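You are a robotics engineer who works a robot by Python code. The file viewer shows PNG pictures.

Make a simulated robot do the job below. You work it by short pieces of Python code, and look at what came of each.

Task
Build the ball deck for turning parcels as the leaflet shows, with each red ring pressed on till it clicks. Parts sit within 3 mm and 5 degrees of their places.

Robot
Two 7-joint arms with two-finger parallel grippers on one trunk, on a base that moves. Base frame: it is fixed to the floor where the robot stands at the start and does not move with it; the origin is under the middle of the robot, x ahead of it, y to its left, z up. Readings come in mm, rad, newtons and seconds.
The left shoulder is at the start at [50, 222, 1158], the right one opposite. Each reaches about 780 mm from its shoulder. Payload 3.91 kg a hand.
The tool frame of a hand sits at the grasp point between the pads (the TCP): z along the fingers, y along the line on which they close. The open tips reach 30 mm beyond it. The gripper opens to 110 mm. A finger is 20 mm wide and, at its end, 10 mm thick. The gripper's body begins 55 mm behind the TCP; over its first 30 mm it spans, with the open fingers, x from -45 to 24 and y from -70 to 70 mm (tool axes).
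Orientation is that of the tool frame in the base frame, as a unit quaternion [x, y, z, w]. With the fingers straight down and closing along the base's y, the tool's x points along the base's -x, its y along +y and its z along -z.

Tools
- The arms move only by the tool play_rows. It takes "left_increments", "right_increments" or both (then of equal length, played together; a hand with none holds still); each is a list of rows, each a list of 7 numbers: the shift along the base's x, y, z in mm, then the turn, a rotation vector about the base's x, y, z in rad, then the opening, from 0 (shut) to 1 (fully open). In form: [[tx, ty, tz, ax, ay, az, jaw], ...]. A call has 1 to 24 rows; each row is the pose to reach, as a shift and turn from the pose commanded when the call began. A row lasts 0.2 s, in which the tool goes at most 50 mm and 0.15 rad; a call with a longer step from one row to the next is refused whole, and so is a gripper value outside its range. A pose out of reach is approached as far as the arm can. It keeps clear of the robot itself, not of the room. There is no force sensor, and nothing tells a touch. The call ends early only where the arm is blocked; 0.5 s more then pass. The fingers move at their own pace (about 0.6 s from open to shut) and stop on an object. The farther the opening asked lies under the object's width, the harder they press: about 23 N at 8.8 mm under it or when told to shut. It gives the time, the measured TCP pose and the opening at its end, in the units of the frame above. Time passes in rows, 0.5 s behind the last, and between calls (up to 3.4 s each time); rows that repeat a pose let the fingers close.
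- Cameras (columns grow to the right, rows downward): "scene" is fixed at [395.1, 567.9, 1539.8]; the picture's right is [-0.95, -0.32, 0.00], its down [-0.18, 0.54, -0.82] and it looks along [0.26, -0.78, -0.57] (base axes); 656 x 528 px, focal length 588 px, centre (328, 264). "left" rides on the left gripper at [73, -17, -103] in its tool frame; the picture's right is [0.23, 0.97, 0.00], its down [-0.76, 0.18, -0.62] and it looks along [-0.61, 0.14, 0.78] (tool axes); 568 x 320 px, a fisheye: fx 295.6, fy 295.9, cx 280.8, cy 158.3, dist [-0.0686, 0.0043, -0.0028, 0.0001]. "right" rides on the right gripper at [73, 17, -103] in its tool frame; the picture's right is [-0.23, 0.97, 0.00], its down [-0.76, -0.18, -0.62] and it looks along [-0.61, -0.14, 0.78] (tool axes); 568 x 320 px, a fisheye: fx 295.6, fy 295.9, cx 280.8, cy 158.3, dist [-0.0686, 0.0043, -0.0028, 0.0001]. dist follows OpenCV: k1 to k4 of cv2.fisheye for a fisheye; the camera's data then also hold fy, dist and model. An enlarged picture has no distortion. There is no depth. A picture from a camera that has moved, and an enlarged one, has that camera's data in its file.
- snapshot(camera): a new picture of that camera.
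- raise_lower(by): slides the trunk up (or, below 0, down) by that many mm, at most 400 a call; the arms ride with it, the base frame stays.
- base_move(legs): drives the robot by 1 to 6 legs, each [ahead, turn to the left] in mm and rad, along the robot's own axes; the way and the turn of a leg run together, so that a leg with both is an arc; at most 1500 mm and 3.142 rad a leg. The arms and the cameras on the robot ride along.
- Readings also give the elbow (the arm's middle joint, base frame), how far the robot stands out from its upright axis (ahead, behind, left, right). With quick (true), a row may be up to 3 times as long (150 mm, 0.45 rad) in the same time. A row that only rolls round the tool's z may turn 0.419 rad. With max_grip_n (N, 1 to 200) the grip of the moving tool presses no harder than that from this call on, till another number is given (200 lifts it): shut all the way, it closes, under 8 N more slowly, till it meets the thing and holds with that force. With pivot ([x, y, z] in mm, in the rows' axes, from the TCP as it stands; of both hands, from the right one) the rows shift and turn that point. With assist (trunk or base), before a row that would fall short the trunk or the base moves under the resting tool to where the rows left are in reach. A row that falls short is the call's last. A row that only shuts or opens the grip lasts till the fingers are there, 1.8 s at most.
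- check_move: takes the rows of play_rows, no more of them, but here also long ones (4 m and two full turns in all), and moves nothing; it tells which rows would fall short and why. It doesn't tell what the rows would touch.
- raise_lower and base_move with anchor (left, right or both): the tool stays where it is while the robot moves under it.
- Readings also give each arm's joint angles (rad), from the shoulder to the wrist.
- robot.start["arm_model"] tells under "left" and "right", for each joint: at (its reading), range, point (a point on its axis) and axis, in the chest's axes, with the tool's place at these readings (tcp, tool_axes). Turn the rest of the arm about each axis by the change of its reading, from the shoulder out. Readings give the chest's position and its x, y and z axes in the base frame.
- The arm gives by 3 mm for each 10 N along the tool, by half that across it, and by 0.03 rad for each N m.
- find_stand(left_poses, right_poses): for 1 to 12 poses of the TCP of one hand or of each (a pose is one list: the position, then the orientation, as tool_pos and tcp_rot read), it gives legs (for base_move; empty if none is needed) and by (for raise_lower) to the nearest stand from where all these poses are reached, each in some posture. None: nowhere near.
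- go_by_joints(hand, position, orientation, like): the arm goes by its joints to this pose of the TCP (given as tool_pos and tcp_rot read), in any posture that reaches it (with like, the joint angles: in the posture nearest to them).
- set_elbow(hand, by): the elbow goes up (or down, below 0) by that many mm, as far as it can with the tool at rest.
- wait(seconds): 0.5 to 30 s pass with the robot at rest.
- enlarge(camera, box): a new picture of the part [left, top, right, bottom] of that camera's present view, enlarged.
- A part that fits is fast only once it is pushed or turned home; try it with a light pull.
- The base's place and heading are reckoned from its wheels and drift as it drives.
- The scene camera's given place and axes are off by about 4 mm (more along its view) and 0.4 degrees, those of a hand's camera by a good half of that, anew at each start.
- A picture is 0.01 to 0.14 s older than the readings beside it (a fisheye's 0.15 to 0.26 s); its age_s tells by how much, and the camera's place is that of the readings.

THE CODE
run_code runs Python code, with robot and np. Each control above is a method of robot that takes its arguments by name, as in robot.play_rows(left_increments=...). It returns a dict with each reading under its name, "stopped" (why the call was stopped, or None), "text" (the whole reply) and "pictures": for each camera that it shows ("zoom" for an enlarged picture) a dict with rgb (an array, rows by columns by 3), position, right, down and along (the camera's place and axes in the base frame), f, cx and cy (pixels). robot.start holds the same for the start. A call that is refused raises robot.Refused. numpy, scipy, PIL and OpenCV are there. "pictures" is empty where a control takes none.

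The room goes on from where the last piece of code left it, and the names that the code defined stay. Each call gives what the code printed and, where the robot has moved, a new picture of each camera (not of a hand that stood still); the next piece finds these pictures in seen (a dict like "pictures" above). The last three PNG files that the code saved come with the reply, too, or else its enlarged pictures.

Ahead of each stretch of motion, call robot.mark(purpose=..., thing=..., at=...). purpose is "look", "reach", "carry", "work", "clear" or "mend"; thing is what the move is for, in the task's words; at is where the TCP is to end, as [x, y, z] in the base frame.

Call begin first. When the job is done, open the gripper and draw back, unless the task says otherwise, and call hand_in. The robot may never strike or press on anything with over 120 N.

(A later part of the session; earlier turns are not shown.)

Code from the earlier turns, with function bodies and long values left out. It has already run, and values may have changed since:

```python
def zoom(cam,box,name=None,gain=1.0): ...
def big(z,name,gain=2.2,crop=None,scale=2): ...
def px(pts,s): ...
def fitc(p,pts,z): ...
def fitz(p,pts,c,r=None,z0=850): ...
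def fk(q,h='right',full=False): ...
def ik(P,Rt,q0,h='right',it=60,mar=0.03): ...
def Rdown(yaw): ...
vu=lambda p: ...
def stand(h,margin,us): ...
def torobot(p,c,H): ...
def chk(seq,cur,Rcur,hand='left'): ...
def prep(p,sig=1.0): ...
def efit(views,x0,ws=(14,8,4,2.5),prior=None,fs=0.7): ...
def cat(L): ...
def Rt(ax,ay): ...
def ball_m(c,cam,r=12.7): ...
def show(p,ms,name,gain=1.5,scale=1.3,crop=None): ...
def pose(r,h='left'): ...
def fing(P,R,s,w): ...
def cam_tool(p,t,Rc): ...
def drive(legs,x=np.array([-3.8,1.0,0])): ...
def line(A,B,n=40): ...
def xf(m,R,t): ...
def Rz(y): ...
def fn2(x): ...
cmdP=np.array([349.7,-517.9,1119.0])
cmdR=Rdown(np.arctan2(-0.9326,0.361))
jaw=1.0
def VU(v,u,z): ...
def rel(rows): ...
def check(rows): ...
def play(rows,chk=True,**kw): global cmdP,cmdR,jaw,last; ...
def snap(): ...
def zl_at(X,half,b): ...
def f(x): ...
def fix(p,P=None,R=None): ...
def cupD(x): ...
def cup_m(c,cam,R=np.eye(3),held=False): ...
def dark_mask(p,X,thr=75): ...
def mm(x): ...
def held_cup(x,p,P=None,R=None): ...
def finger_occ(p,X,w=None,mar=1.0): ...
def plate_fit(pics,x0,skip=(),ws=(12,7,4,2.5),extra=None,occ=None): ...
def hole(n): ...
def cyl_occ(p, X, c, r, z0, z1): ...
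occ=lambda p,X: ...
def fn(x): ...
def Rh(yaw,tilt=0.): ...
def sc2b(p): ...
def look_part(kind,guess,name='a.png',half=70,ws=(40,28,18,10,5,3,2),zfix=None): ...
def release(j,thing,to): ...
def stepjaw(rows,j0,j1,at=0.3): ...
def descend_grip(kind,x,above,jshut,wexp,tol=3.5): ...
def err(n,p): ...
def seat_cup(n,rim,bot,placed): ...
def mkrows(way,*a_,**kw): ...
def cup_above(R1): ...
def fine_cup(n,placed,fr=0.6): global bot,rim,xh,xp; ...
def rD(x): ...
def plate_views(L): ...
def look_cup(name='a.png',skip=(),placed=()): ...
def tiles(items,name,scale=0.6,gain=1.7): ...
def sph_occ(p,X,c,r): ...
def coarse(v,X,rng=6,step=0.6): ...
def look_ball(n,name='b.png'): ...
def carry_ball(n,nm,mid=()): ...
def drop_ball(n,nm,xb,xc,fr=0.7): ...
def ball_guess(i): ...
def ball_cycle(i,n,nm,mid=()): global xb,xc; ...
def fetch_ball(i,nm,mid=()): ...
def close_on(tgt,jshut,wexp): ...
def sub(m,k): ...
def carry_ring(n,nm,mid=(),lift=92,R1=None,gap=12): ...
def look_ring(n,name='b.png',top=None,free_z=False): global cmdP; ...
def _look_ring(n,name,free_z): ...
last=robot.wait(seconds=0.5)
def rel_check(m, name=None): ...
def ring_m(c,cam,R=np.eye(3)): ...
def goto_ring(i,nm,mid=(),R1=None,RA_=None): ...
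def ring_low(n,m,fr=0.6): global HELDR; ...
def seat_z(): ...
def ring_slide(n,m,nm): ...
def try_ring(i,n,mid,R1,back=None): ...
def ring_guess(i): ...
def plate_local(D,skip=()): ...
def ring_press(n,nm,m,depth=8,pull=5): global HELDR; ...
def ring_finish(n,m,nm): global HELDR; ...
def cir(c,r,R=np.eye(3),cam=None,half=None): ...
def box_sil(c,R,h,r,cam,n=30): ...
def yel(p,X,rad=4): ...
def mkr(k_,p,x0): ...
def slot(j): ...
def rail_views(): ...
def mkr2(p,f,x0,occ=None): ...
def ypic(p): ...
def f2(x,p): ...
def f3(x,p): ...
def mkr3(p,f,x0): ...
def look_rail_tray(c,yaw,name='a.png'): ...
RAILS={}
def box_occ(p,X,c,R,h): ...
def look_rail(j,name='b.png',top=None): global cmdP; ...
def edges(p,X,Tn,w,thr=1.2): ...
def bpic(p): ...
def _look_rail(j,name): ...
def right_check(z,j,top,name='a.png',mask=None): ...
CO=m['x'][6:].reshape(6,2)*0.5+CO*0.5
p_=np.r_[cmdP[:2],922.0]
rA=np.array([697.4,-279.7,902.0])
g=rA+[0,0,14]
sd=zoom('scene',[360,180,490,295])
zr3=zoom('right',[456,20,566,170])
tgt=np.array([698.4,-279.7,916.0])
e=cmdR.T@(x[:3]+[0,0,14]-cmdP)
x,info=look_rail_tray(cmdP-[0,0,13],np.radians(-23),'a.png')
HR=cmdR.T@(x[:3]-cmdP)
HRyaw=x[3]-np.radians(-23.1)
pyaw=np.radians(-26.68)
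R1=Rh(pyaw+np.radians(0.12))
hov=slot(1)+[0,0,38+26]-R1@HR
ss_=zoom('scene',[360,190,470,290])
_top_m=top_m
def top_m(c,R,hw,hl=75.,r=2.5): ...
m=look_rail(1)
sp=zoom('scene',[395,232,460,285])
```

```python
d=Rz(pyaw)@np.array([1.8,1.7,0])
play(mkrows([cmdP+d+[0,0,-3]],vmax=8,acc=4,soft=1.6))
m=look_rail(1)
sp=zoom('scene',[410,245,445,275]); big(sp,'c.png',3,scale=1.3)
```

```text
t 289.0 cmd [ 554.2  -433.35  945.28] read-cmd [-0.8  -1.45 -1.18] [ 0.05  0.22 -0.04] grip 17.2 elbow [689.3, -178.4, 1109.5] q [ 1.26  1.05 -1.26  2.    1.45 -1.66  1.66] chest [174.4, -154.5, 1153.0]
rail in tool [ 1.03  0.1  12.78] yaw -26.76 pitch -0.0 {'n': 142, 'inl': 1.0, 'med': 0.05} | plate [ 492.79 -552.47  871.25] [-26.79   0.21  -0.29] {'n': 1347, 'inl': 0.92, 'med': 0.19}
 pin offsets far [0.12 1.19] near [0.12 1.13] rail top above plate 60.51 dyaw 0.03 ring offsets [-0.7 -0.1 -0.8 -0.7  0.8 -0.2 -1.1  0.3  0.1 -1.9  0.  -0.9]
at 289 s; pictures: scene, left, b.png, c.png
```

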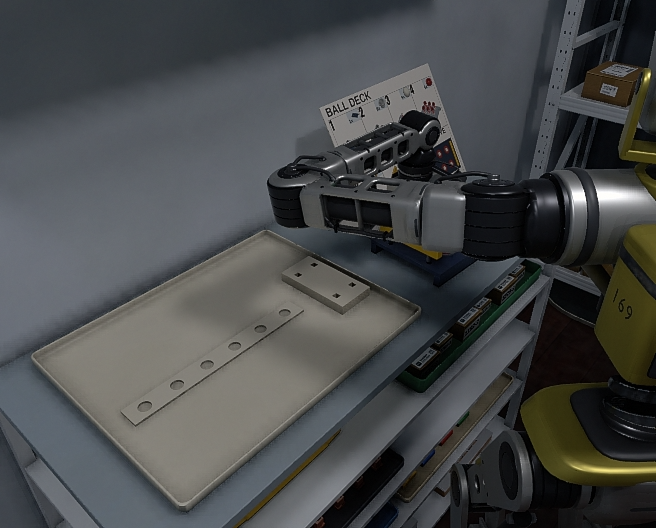

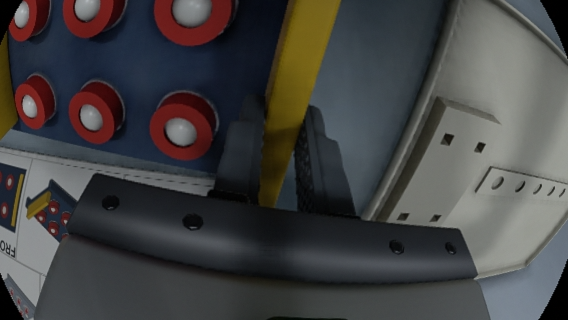

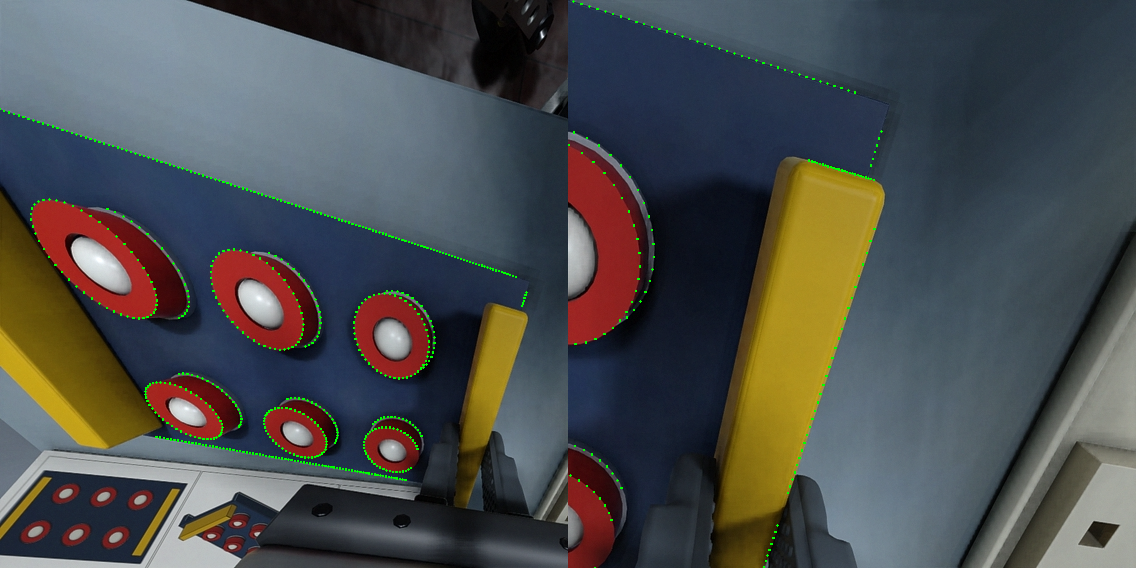

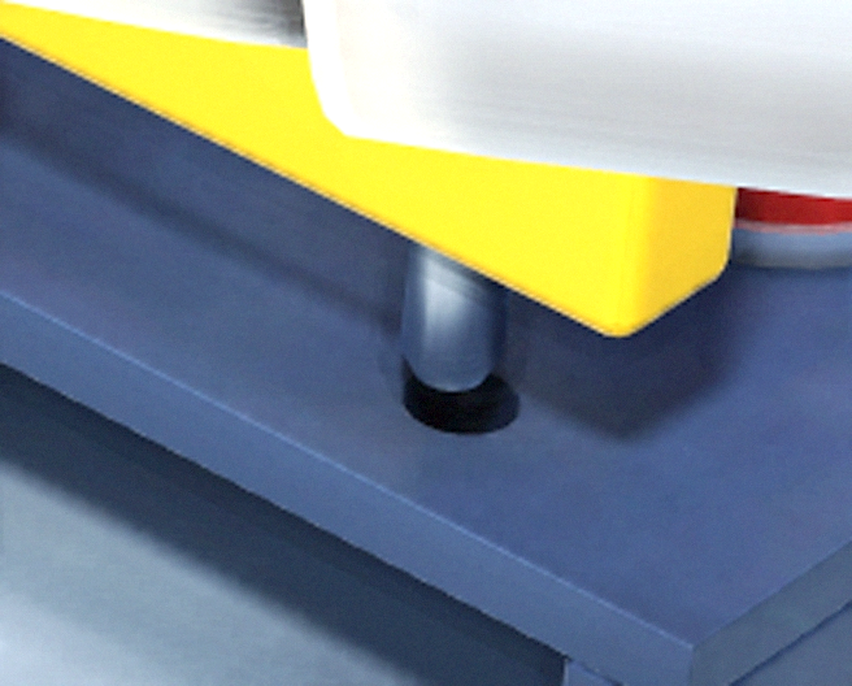

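```python
d=Rz(pyaw)@np.array([-0.1,-0.9,0])
play([(cmdP+d+[0,0,-1],cmdR,jaw)]+mkrows([cmdP+d+[0,0,-14]],P=cmdP+d+[0,0,-1],vmax=4.5,acc=3,soft=3),chk=False)
m=look_rail(1)
sp=zoom('scene',[410,245,445,275]); big(sp,'c.png',3,scale=1.0)
```

```text
t 290.3 cmd [ 553.71 -434.11  931.28] read-cmd [-0.91  1.01 -1.68] [-0.06  0.25 -0.04] grip 17.2 elbow [688.8, -179.2, 1105.7] q [ 1.23  1.05 -1.28  2.    1.42 -1.63  1.66] chest [174.2, -154.4, 1153.0]
rail in tool [ 1.03  0.1  12.78] yaw -26.76 pitch -0.01 {'n': 142, 'inl': 1.0, 'med': 0.05} | plate [ 492.38 -552.99  868.71] [-26.75   0.16  -0.4 ] {'n': 1282, 'inl': 0.91, 'med': 0.21}
 pin offsets far [0.21 0.84] near [0.21 0.85] rail top above plate 49.04 dyaw -0.00 ring offsets [-0.7 -0.1 -0.8 -0.7  0.7 -0.1 -1.2  0.4 -0.2 -1.8 -0.  -0.7]
at 290 s; pictures: scene, left, b.png, c.png
```

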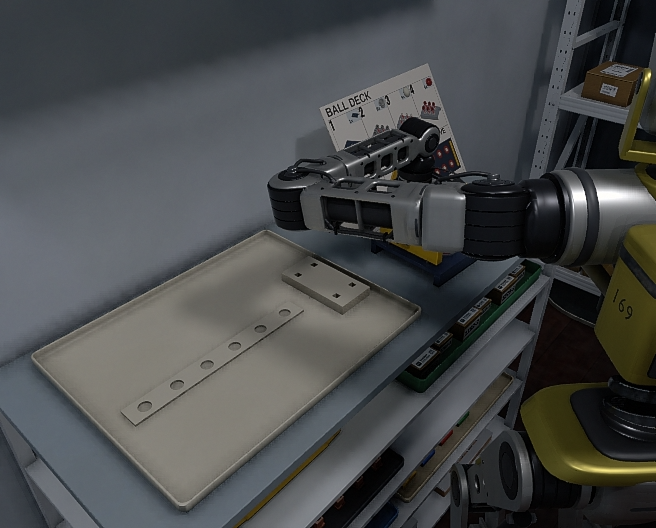

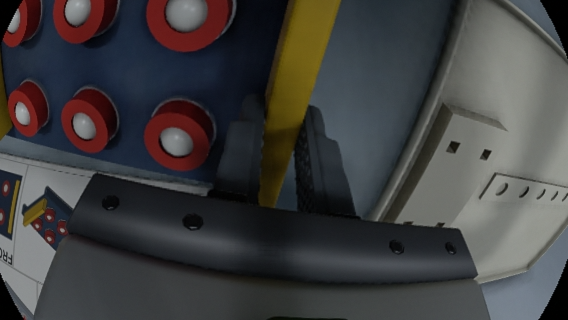

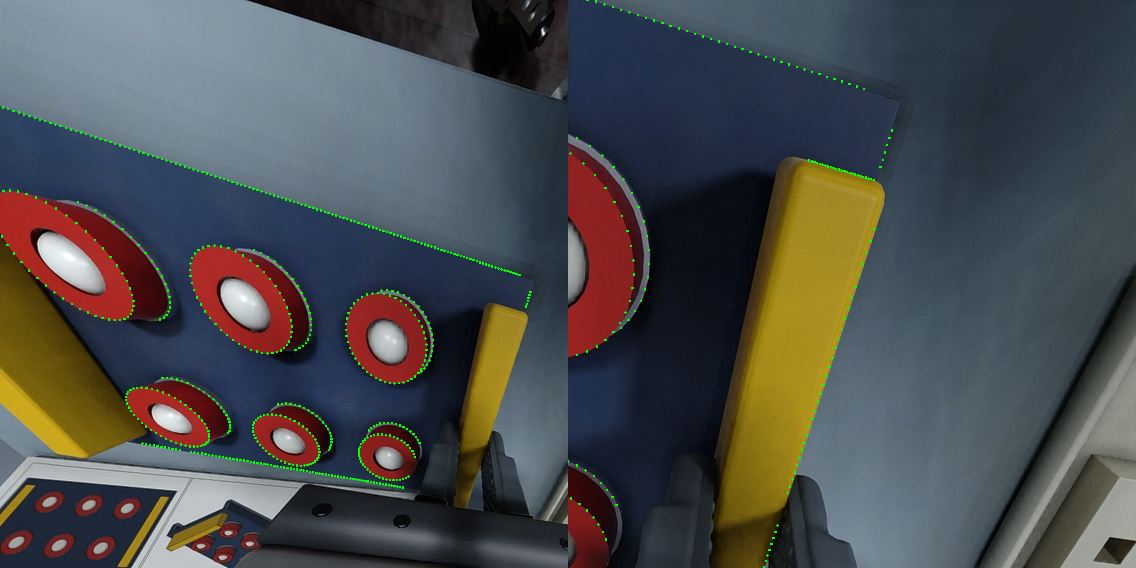

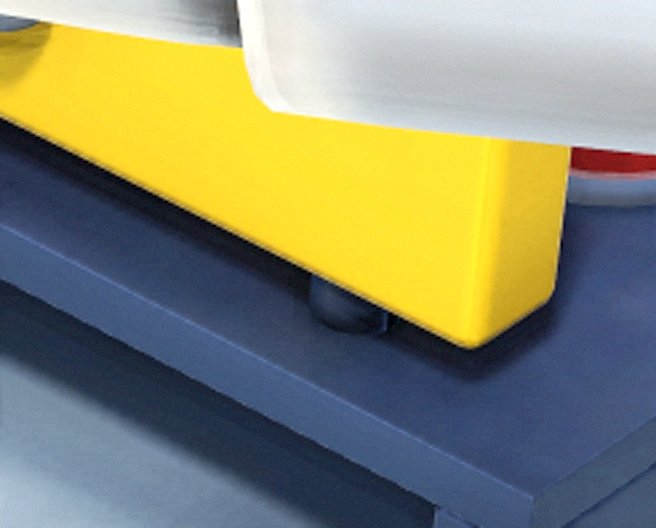

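```python
d=Rz(pyaw)@np.array([0,-0.5,0]); t=np.r_[(cmdP+d)[:2],915.5]
robot.mark(purpose='work',thing='press the second yellow rail home',at=[*map(float,t[:2]),922.5])
play(mkrows([t],vmax=4.5,acc=3,soft=2.5),chk=False)
m=look_rail(1,top=38.5)
sp=zoom('scene',[365,215,465,295]); big(sp,'c.png',2.5,scale=1.4)
```

```text
t 291.6 cmd [ 553.48 -434.56  915.5 ] read-cmd [-1.08 -0.04  8.  ] [-0.22  0.05 -0.04] grip 17.3 elbow [685.9, -178.5, 1103.3] q [ 1.22  1.04 -1.28  1.99  1.4  -1.62  1.65] chest [171.8, -154.1, 1153.8]
rail in tool [ 1.05  0.09 12.78] yaw -26.69 pitch -0.02 {'n': 150, 'inl': 0.99, 'med': 0.06} | plate [ 492.3 -552.4  870.7] [-26.87   0.38  -0.38] {'n': 1049, 'inl': 0.9, 'med': 0.2}
 pin offsets far [ 0.24 -0.12] near [ 0.24 -0.42] rail top above plate 38.11 dyaw 0.17 ring offsets [-0.9  0.1 -0.8 -0.6  0.6  0.2 -1.1  0.4 -0.1 -1.7  0.2 -0.9]
at 292 s; pictures: scene, left, b.png, c.png
```

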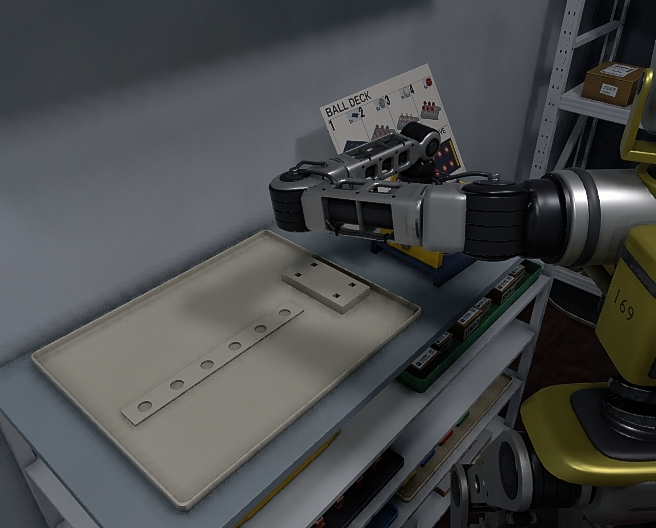

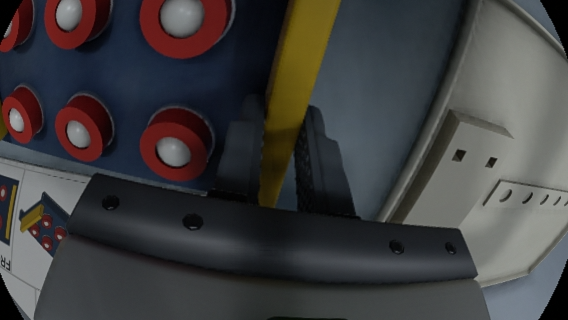

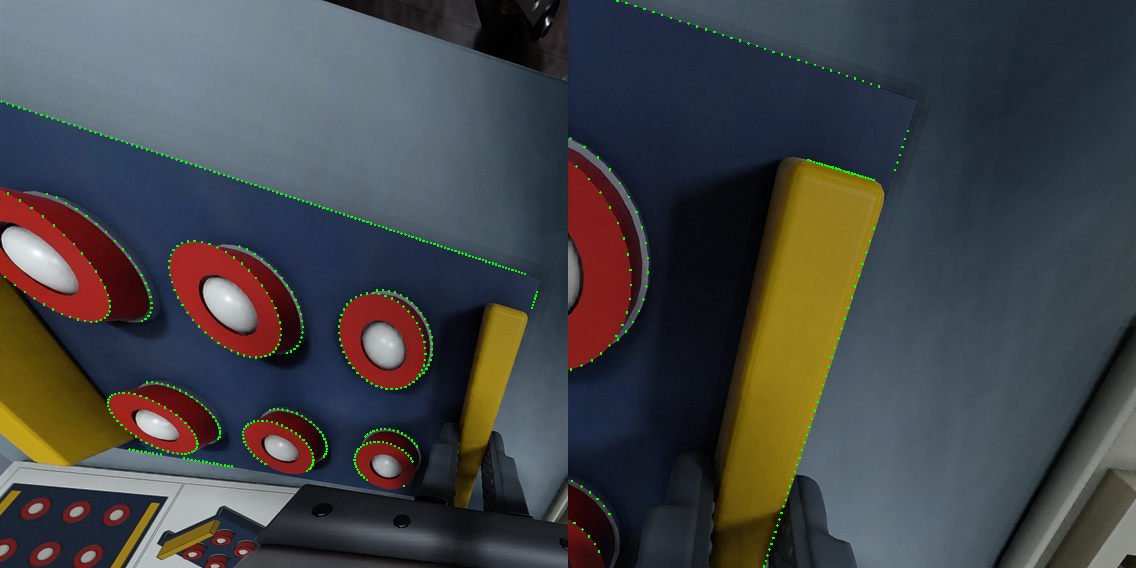

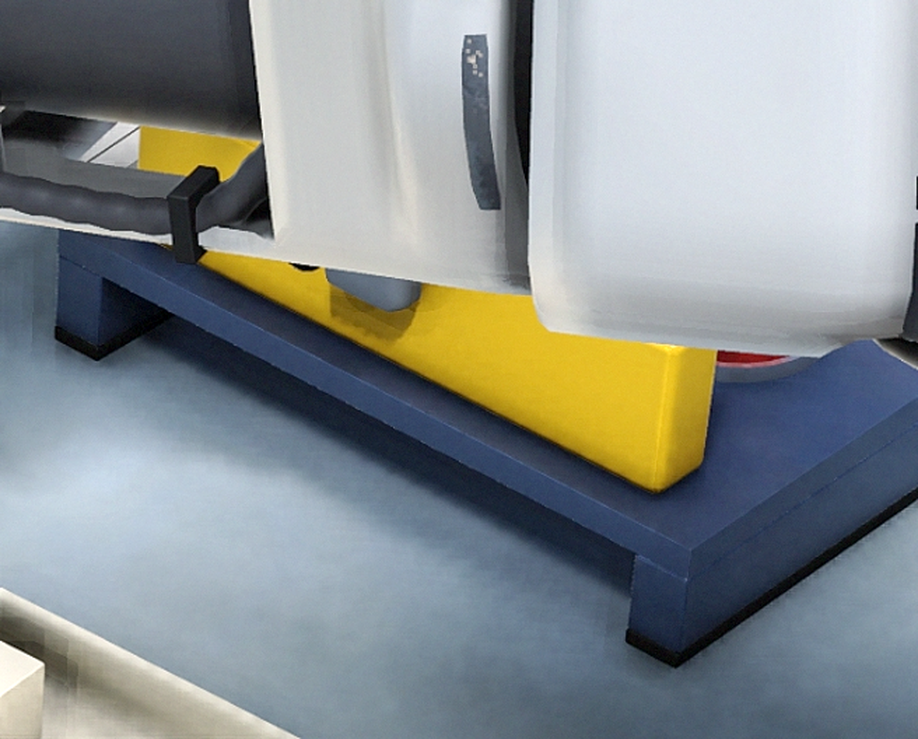

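```python
print(cmdP, jaw)
print(VU(570,-310,1080))
```

```text
[ 553.48 -434.56  915.5 ] 0.0
[ 400.9  -510.18 1080.  ]
at 292 s; pictures: none, as the robot has not moved
```

```python
p_=np.r_[cmdP[:2],923.0]
end=VU(570,-310,1080)
robot.mark(purpose='clear', thing='second yellow rail', at=list(map(float,end)))
play([(np.r_[cmdP[:2],921.0],cmdR,0.0),(p_,cmdR,0.0),(p_,cmdR,0.29)],chk=False)
print(last['left_grip_width'])
```

```text
t 292.5 cmd [ 553.48 -434.56  923.  ] read-cmd [ 0.62 -1.94 -1.4 ] [-0.16 -0.2   0.07] grip 31.8 elbow [685.9, -178.5, 1103.3] q [ 1.22  1.04 -1.28  1.99  1.4  -1.62  1.66] chest [174.8, -155.0, 1153.2]
31.8
at 293 s; pictures: scene, left
```

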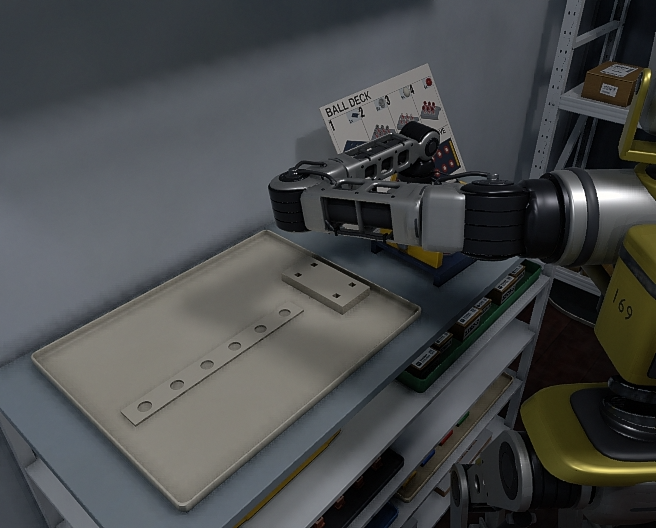

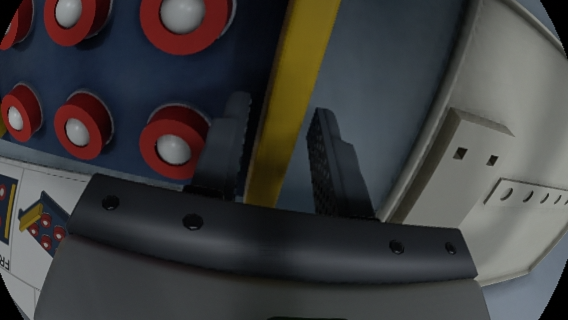

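```python
rows=mkrows([cmdP+[0,0,75], end])
rows=stepjaw(rows,0.29,1.0,0.6)
for r in rows: print(np.round(r[0],1), r[2])
print(check(rows))
```

```text
[ 553.5 -434.6  931.4] 0.29
[ 553.5 -434.6  951.7] 0.29
[ 548.6 -437.   983. ] 0.29
[ 525.5 -448.4 1009.9] 0.29
[ 496.3 -462.9 1028.7] 0.29
[ 466.  -477.9 1045. ] 0.29
[ 435.7 -493.  1061.3] 1.0
[ 415.4 -503.  1072.2] 1.0
[ 405.  -508.1 1077.8] 1.0
[ 401.3 -510.  1079.8] 1.0
[ 400.9 -510.2 1080. ] 1.0
every row is in reach
at 293 s; pictures: scene
```

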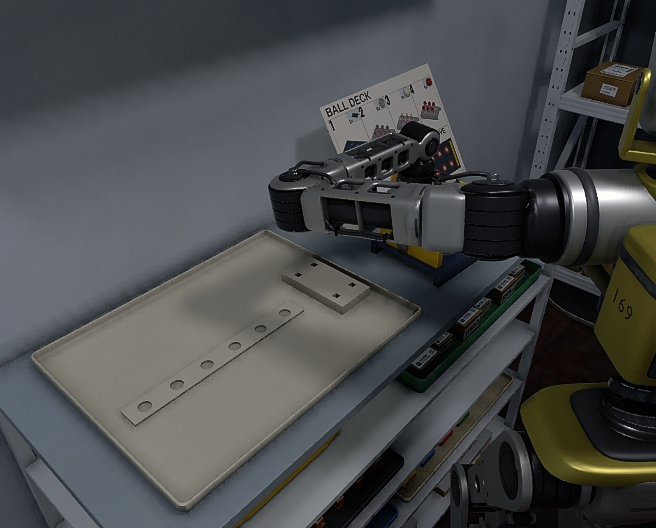

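```python
rows=stepjaw(mkrows([cmdP+[0,0,95], end]),0.29,1.0,0.6)
print([tuple(np.round(r[0])) for r in rows[:5]])
play(rows)
```

```text
[(np.float64(553.0), np.float64(-435.0), np.float64(932.0)), (np.float64(553.0), np.float64(-435.0), np.float64(953.0)), (np.float64(553.0), np.float64(-435.0), np.float64(987.0)), (np.float64(535.0), np.float64(-444.0), np.float64(1019.0)), (np.float64(504.0), np.float64(-459.0), np.float64(1038.0))]
t 295.1 cmd [ 400.9  -510.18 1080.  ] read-cmd [-1.5   0.48  0.3 ] [-0.14 -0.09  0.07] grip 109.8 elbow [613.0, -324.8, 1201.2] q [ 1.76  0.5  -1.4   1.75  1.78 -1.79  2.03] chest [173.6, -154.5, 1151.0]
at 295 s; pictures: scene, left
```

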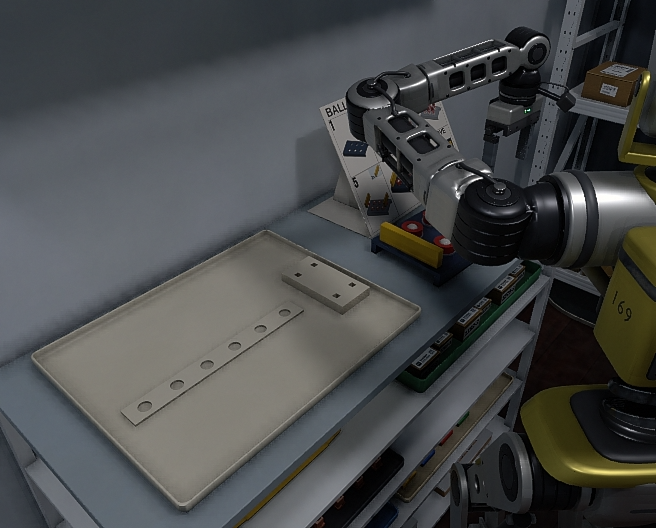

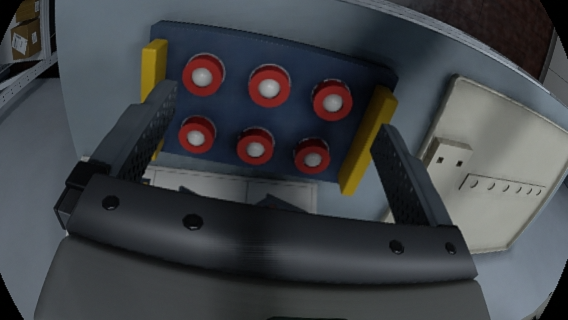

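```python
z1=zoom('left',[120,0,420,215]); big(z1,'a.png',gain=1.6,scale=1.5)
z2=zoom('scene',[350,195,490,300]); big(z2,'b.png',gain=1.8,scale=1.5)
z3=zoom('left',[320,60,420,210]); big(z3,'c.png',gain=1.6,scale=1.5)
```

```text
at 295 s; pictures: a.png, b.png, c.png
```

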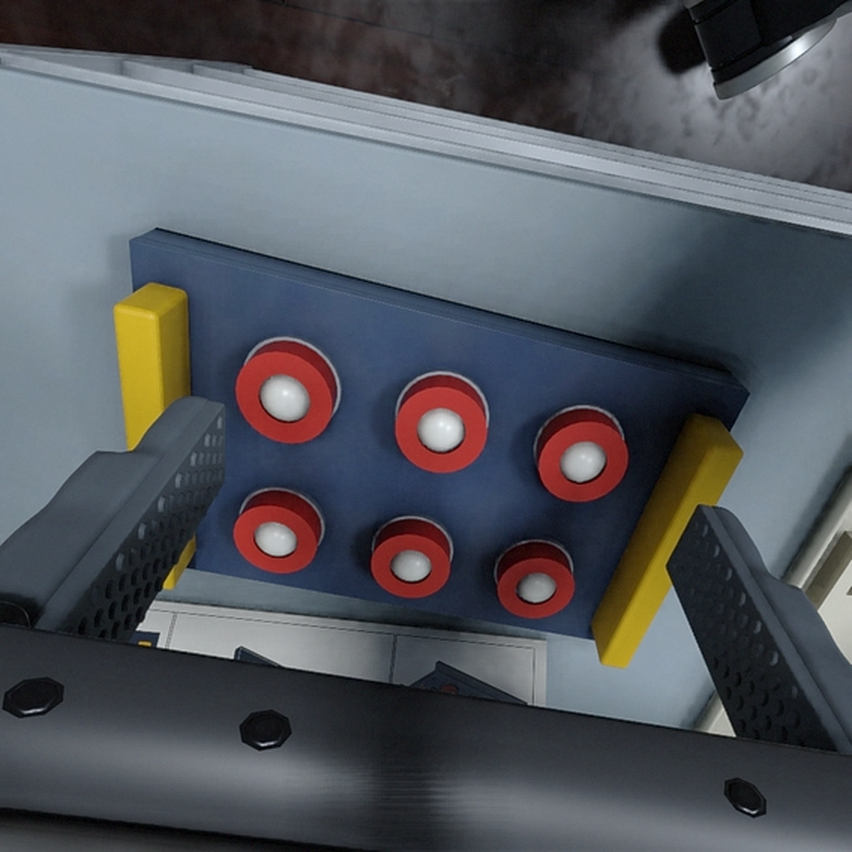

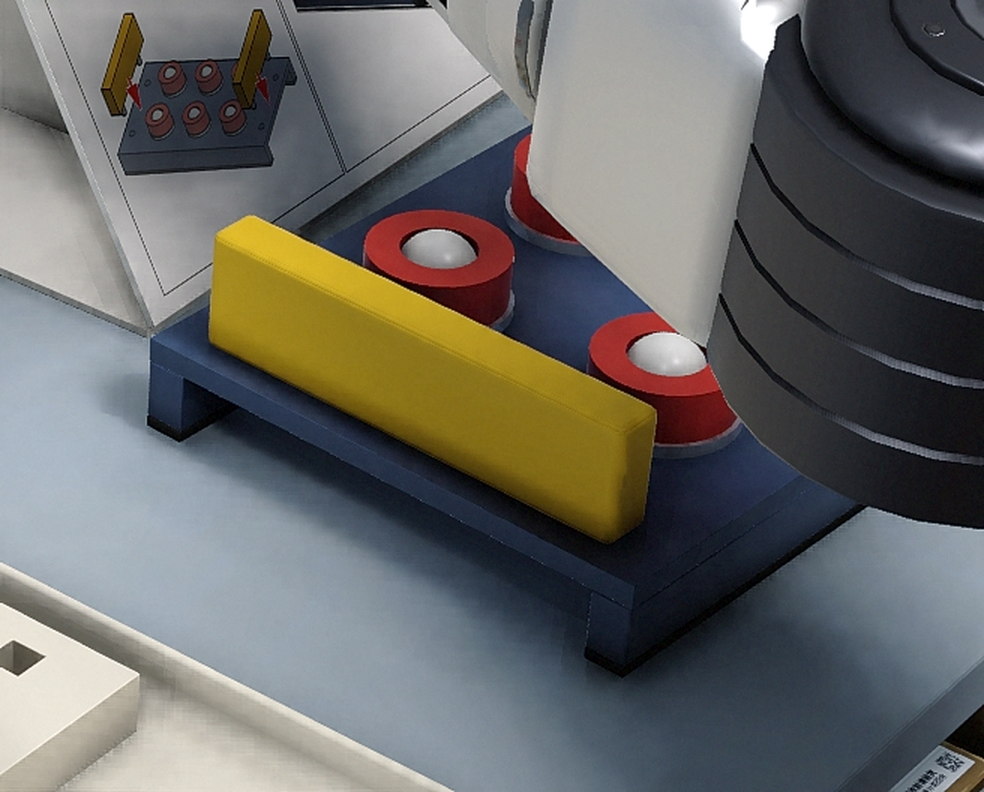

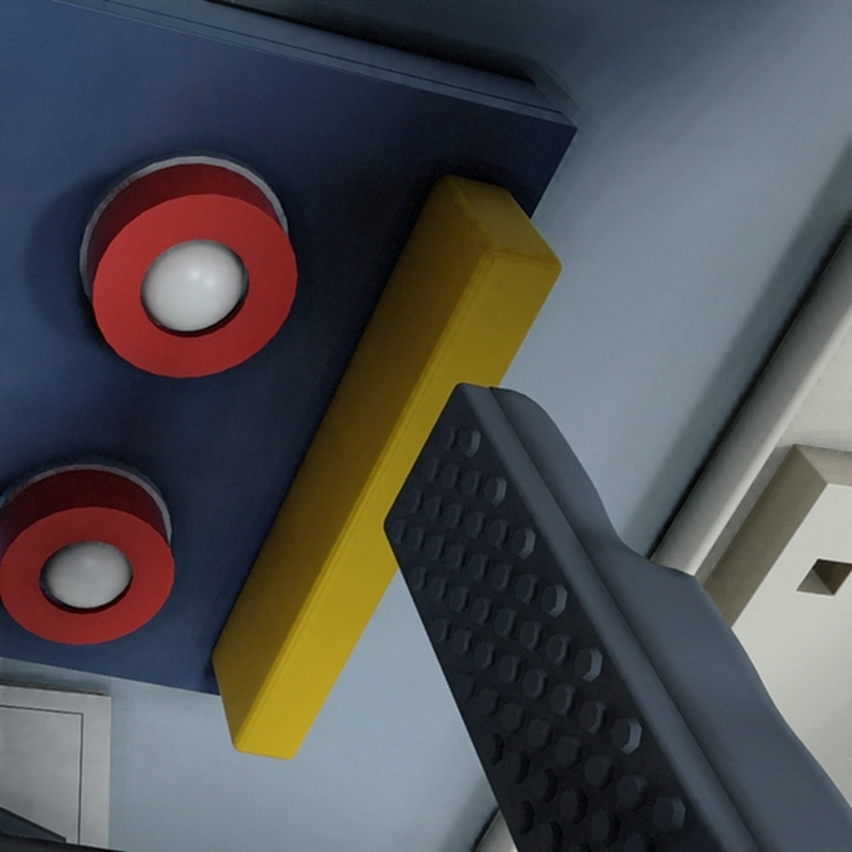

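```python
z4=zoom('left',[120,10,240,180]); big(z4,'a.png',gain=1.6,scale=1.5)
z5=zoom('right',[0,0,568,320]); big(z5,'b.png',gain=1.6,scale=1.2)
```

```text
at 295 s; pictures: a.png, b.png
```

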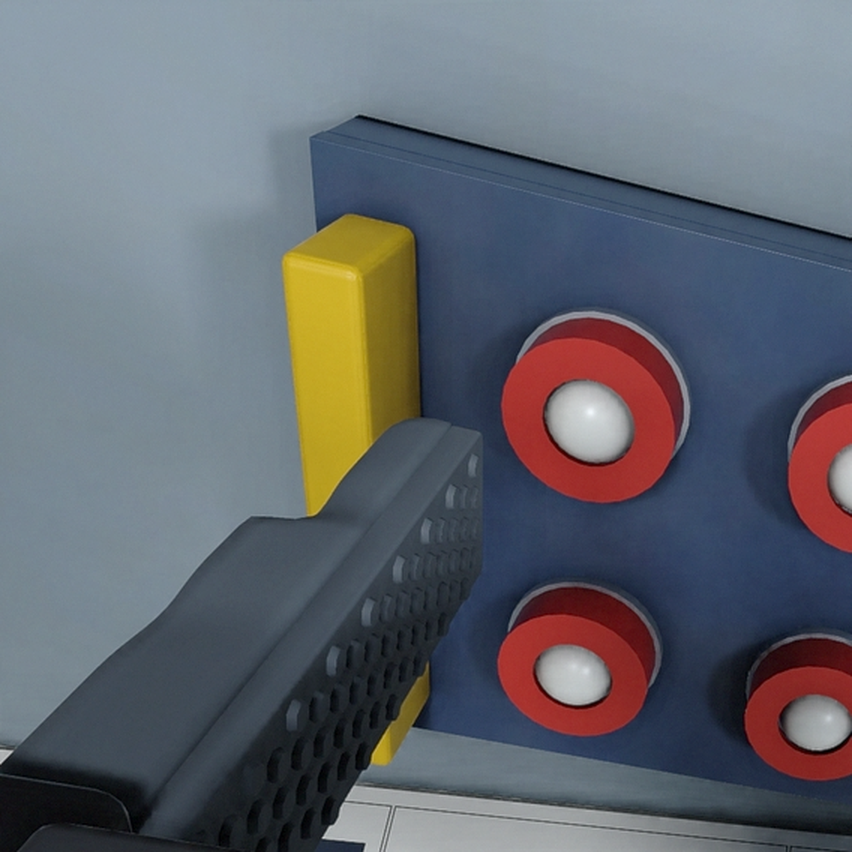

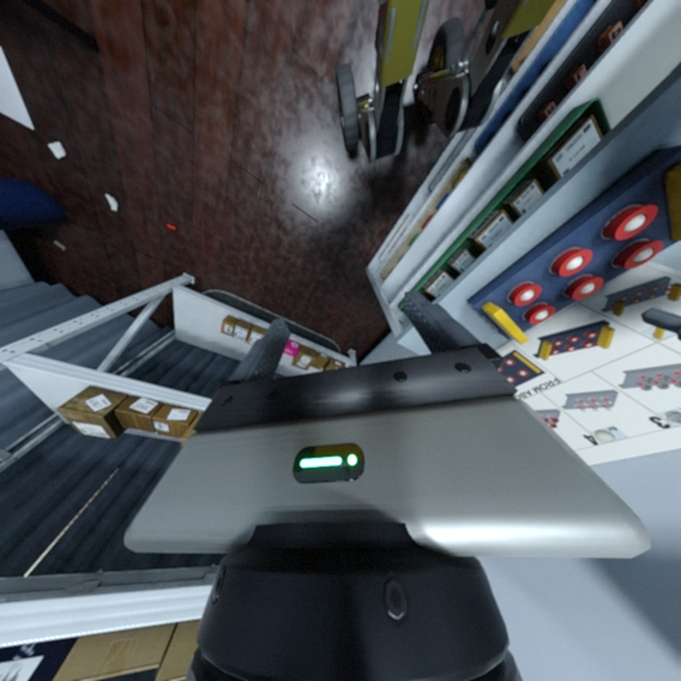

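Request:
hand_in()

```text
Handed in.
```

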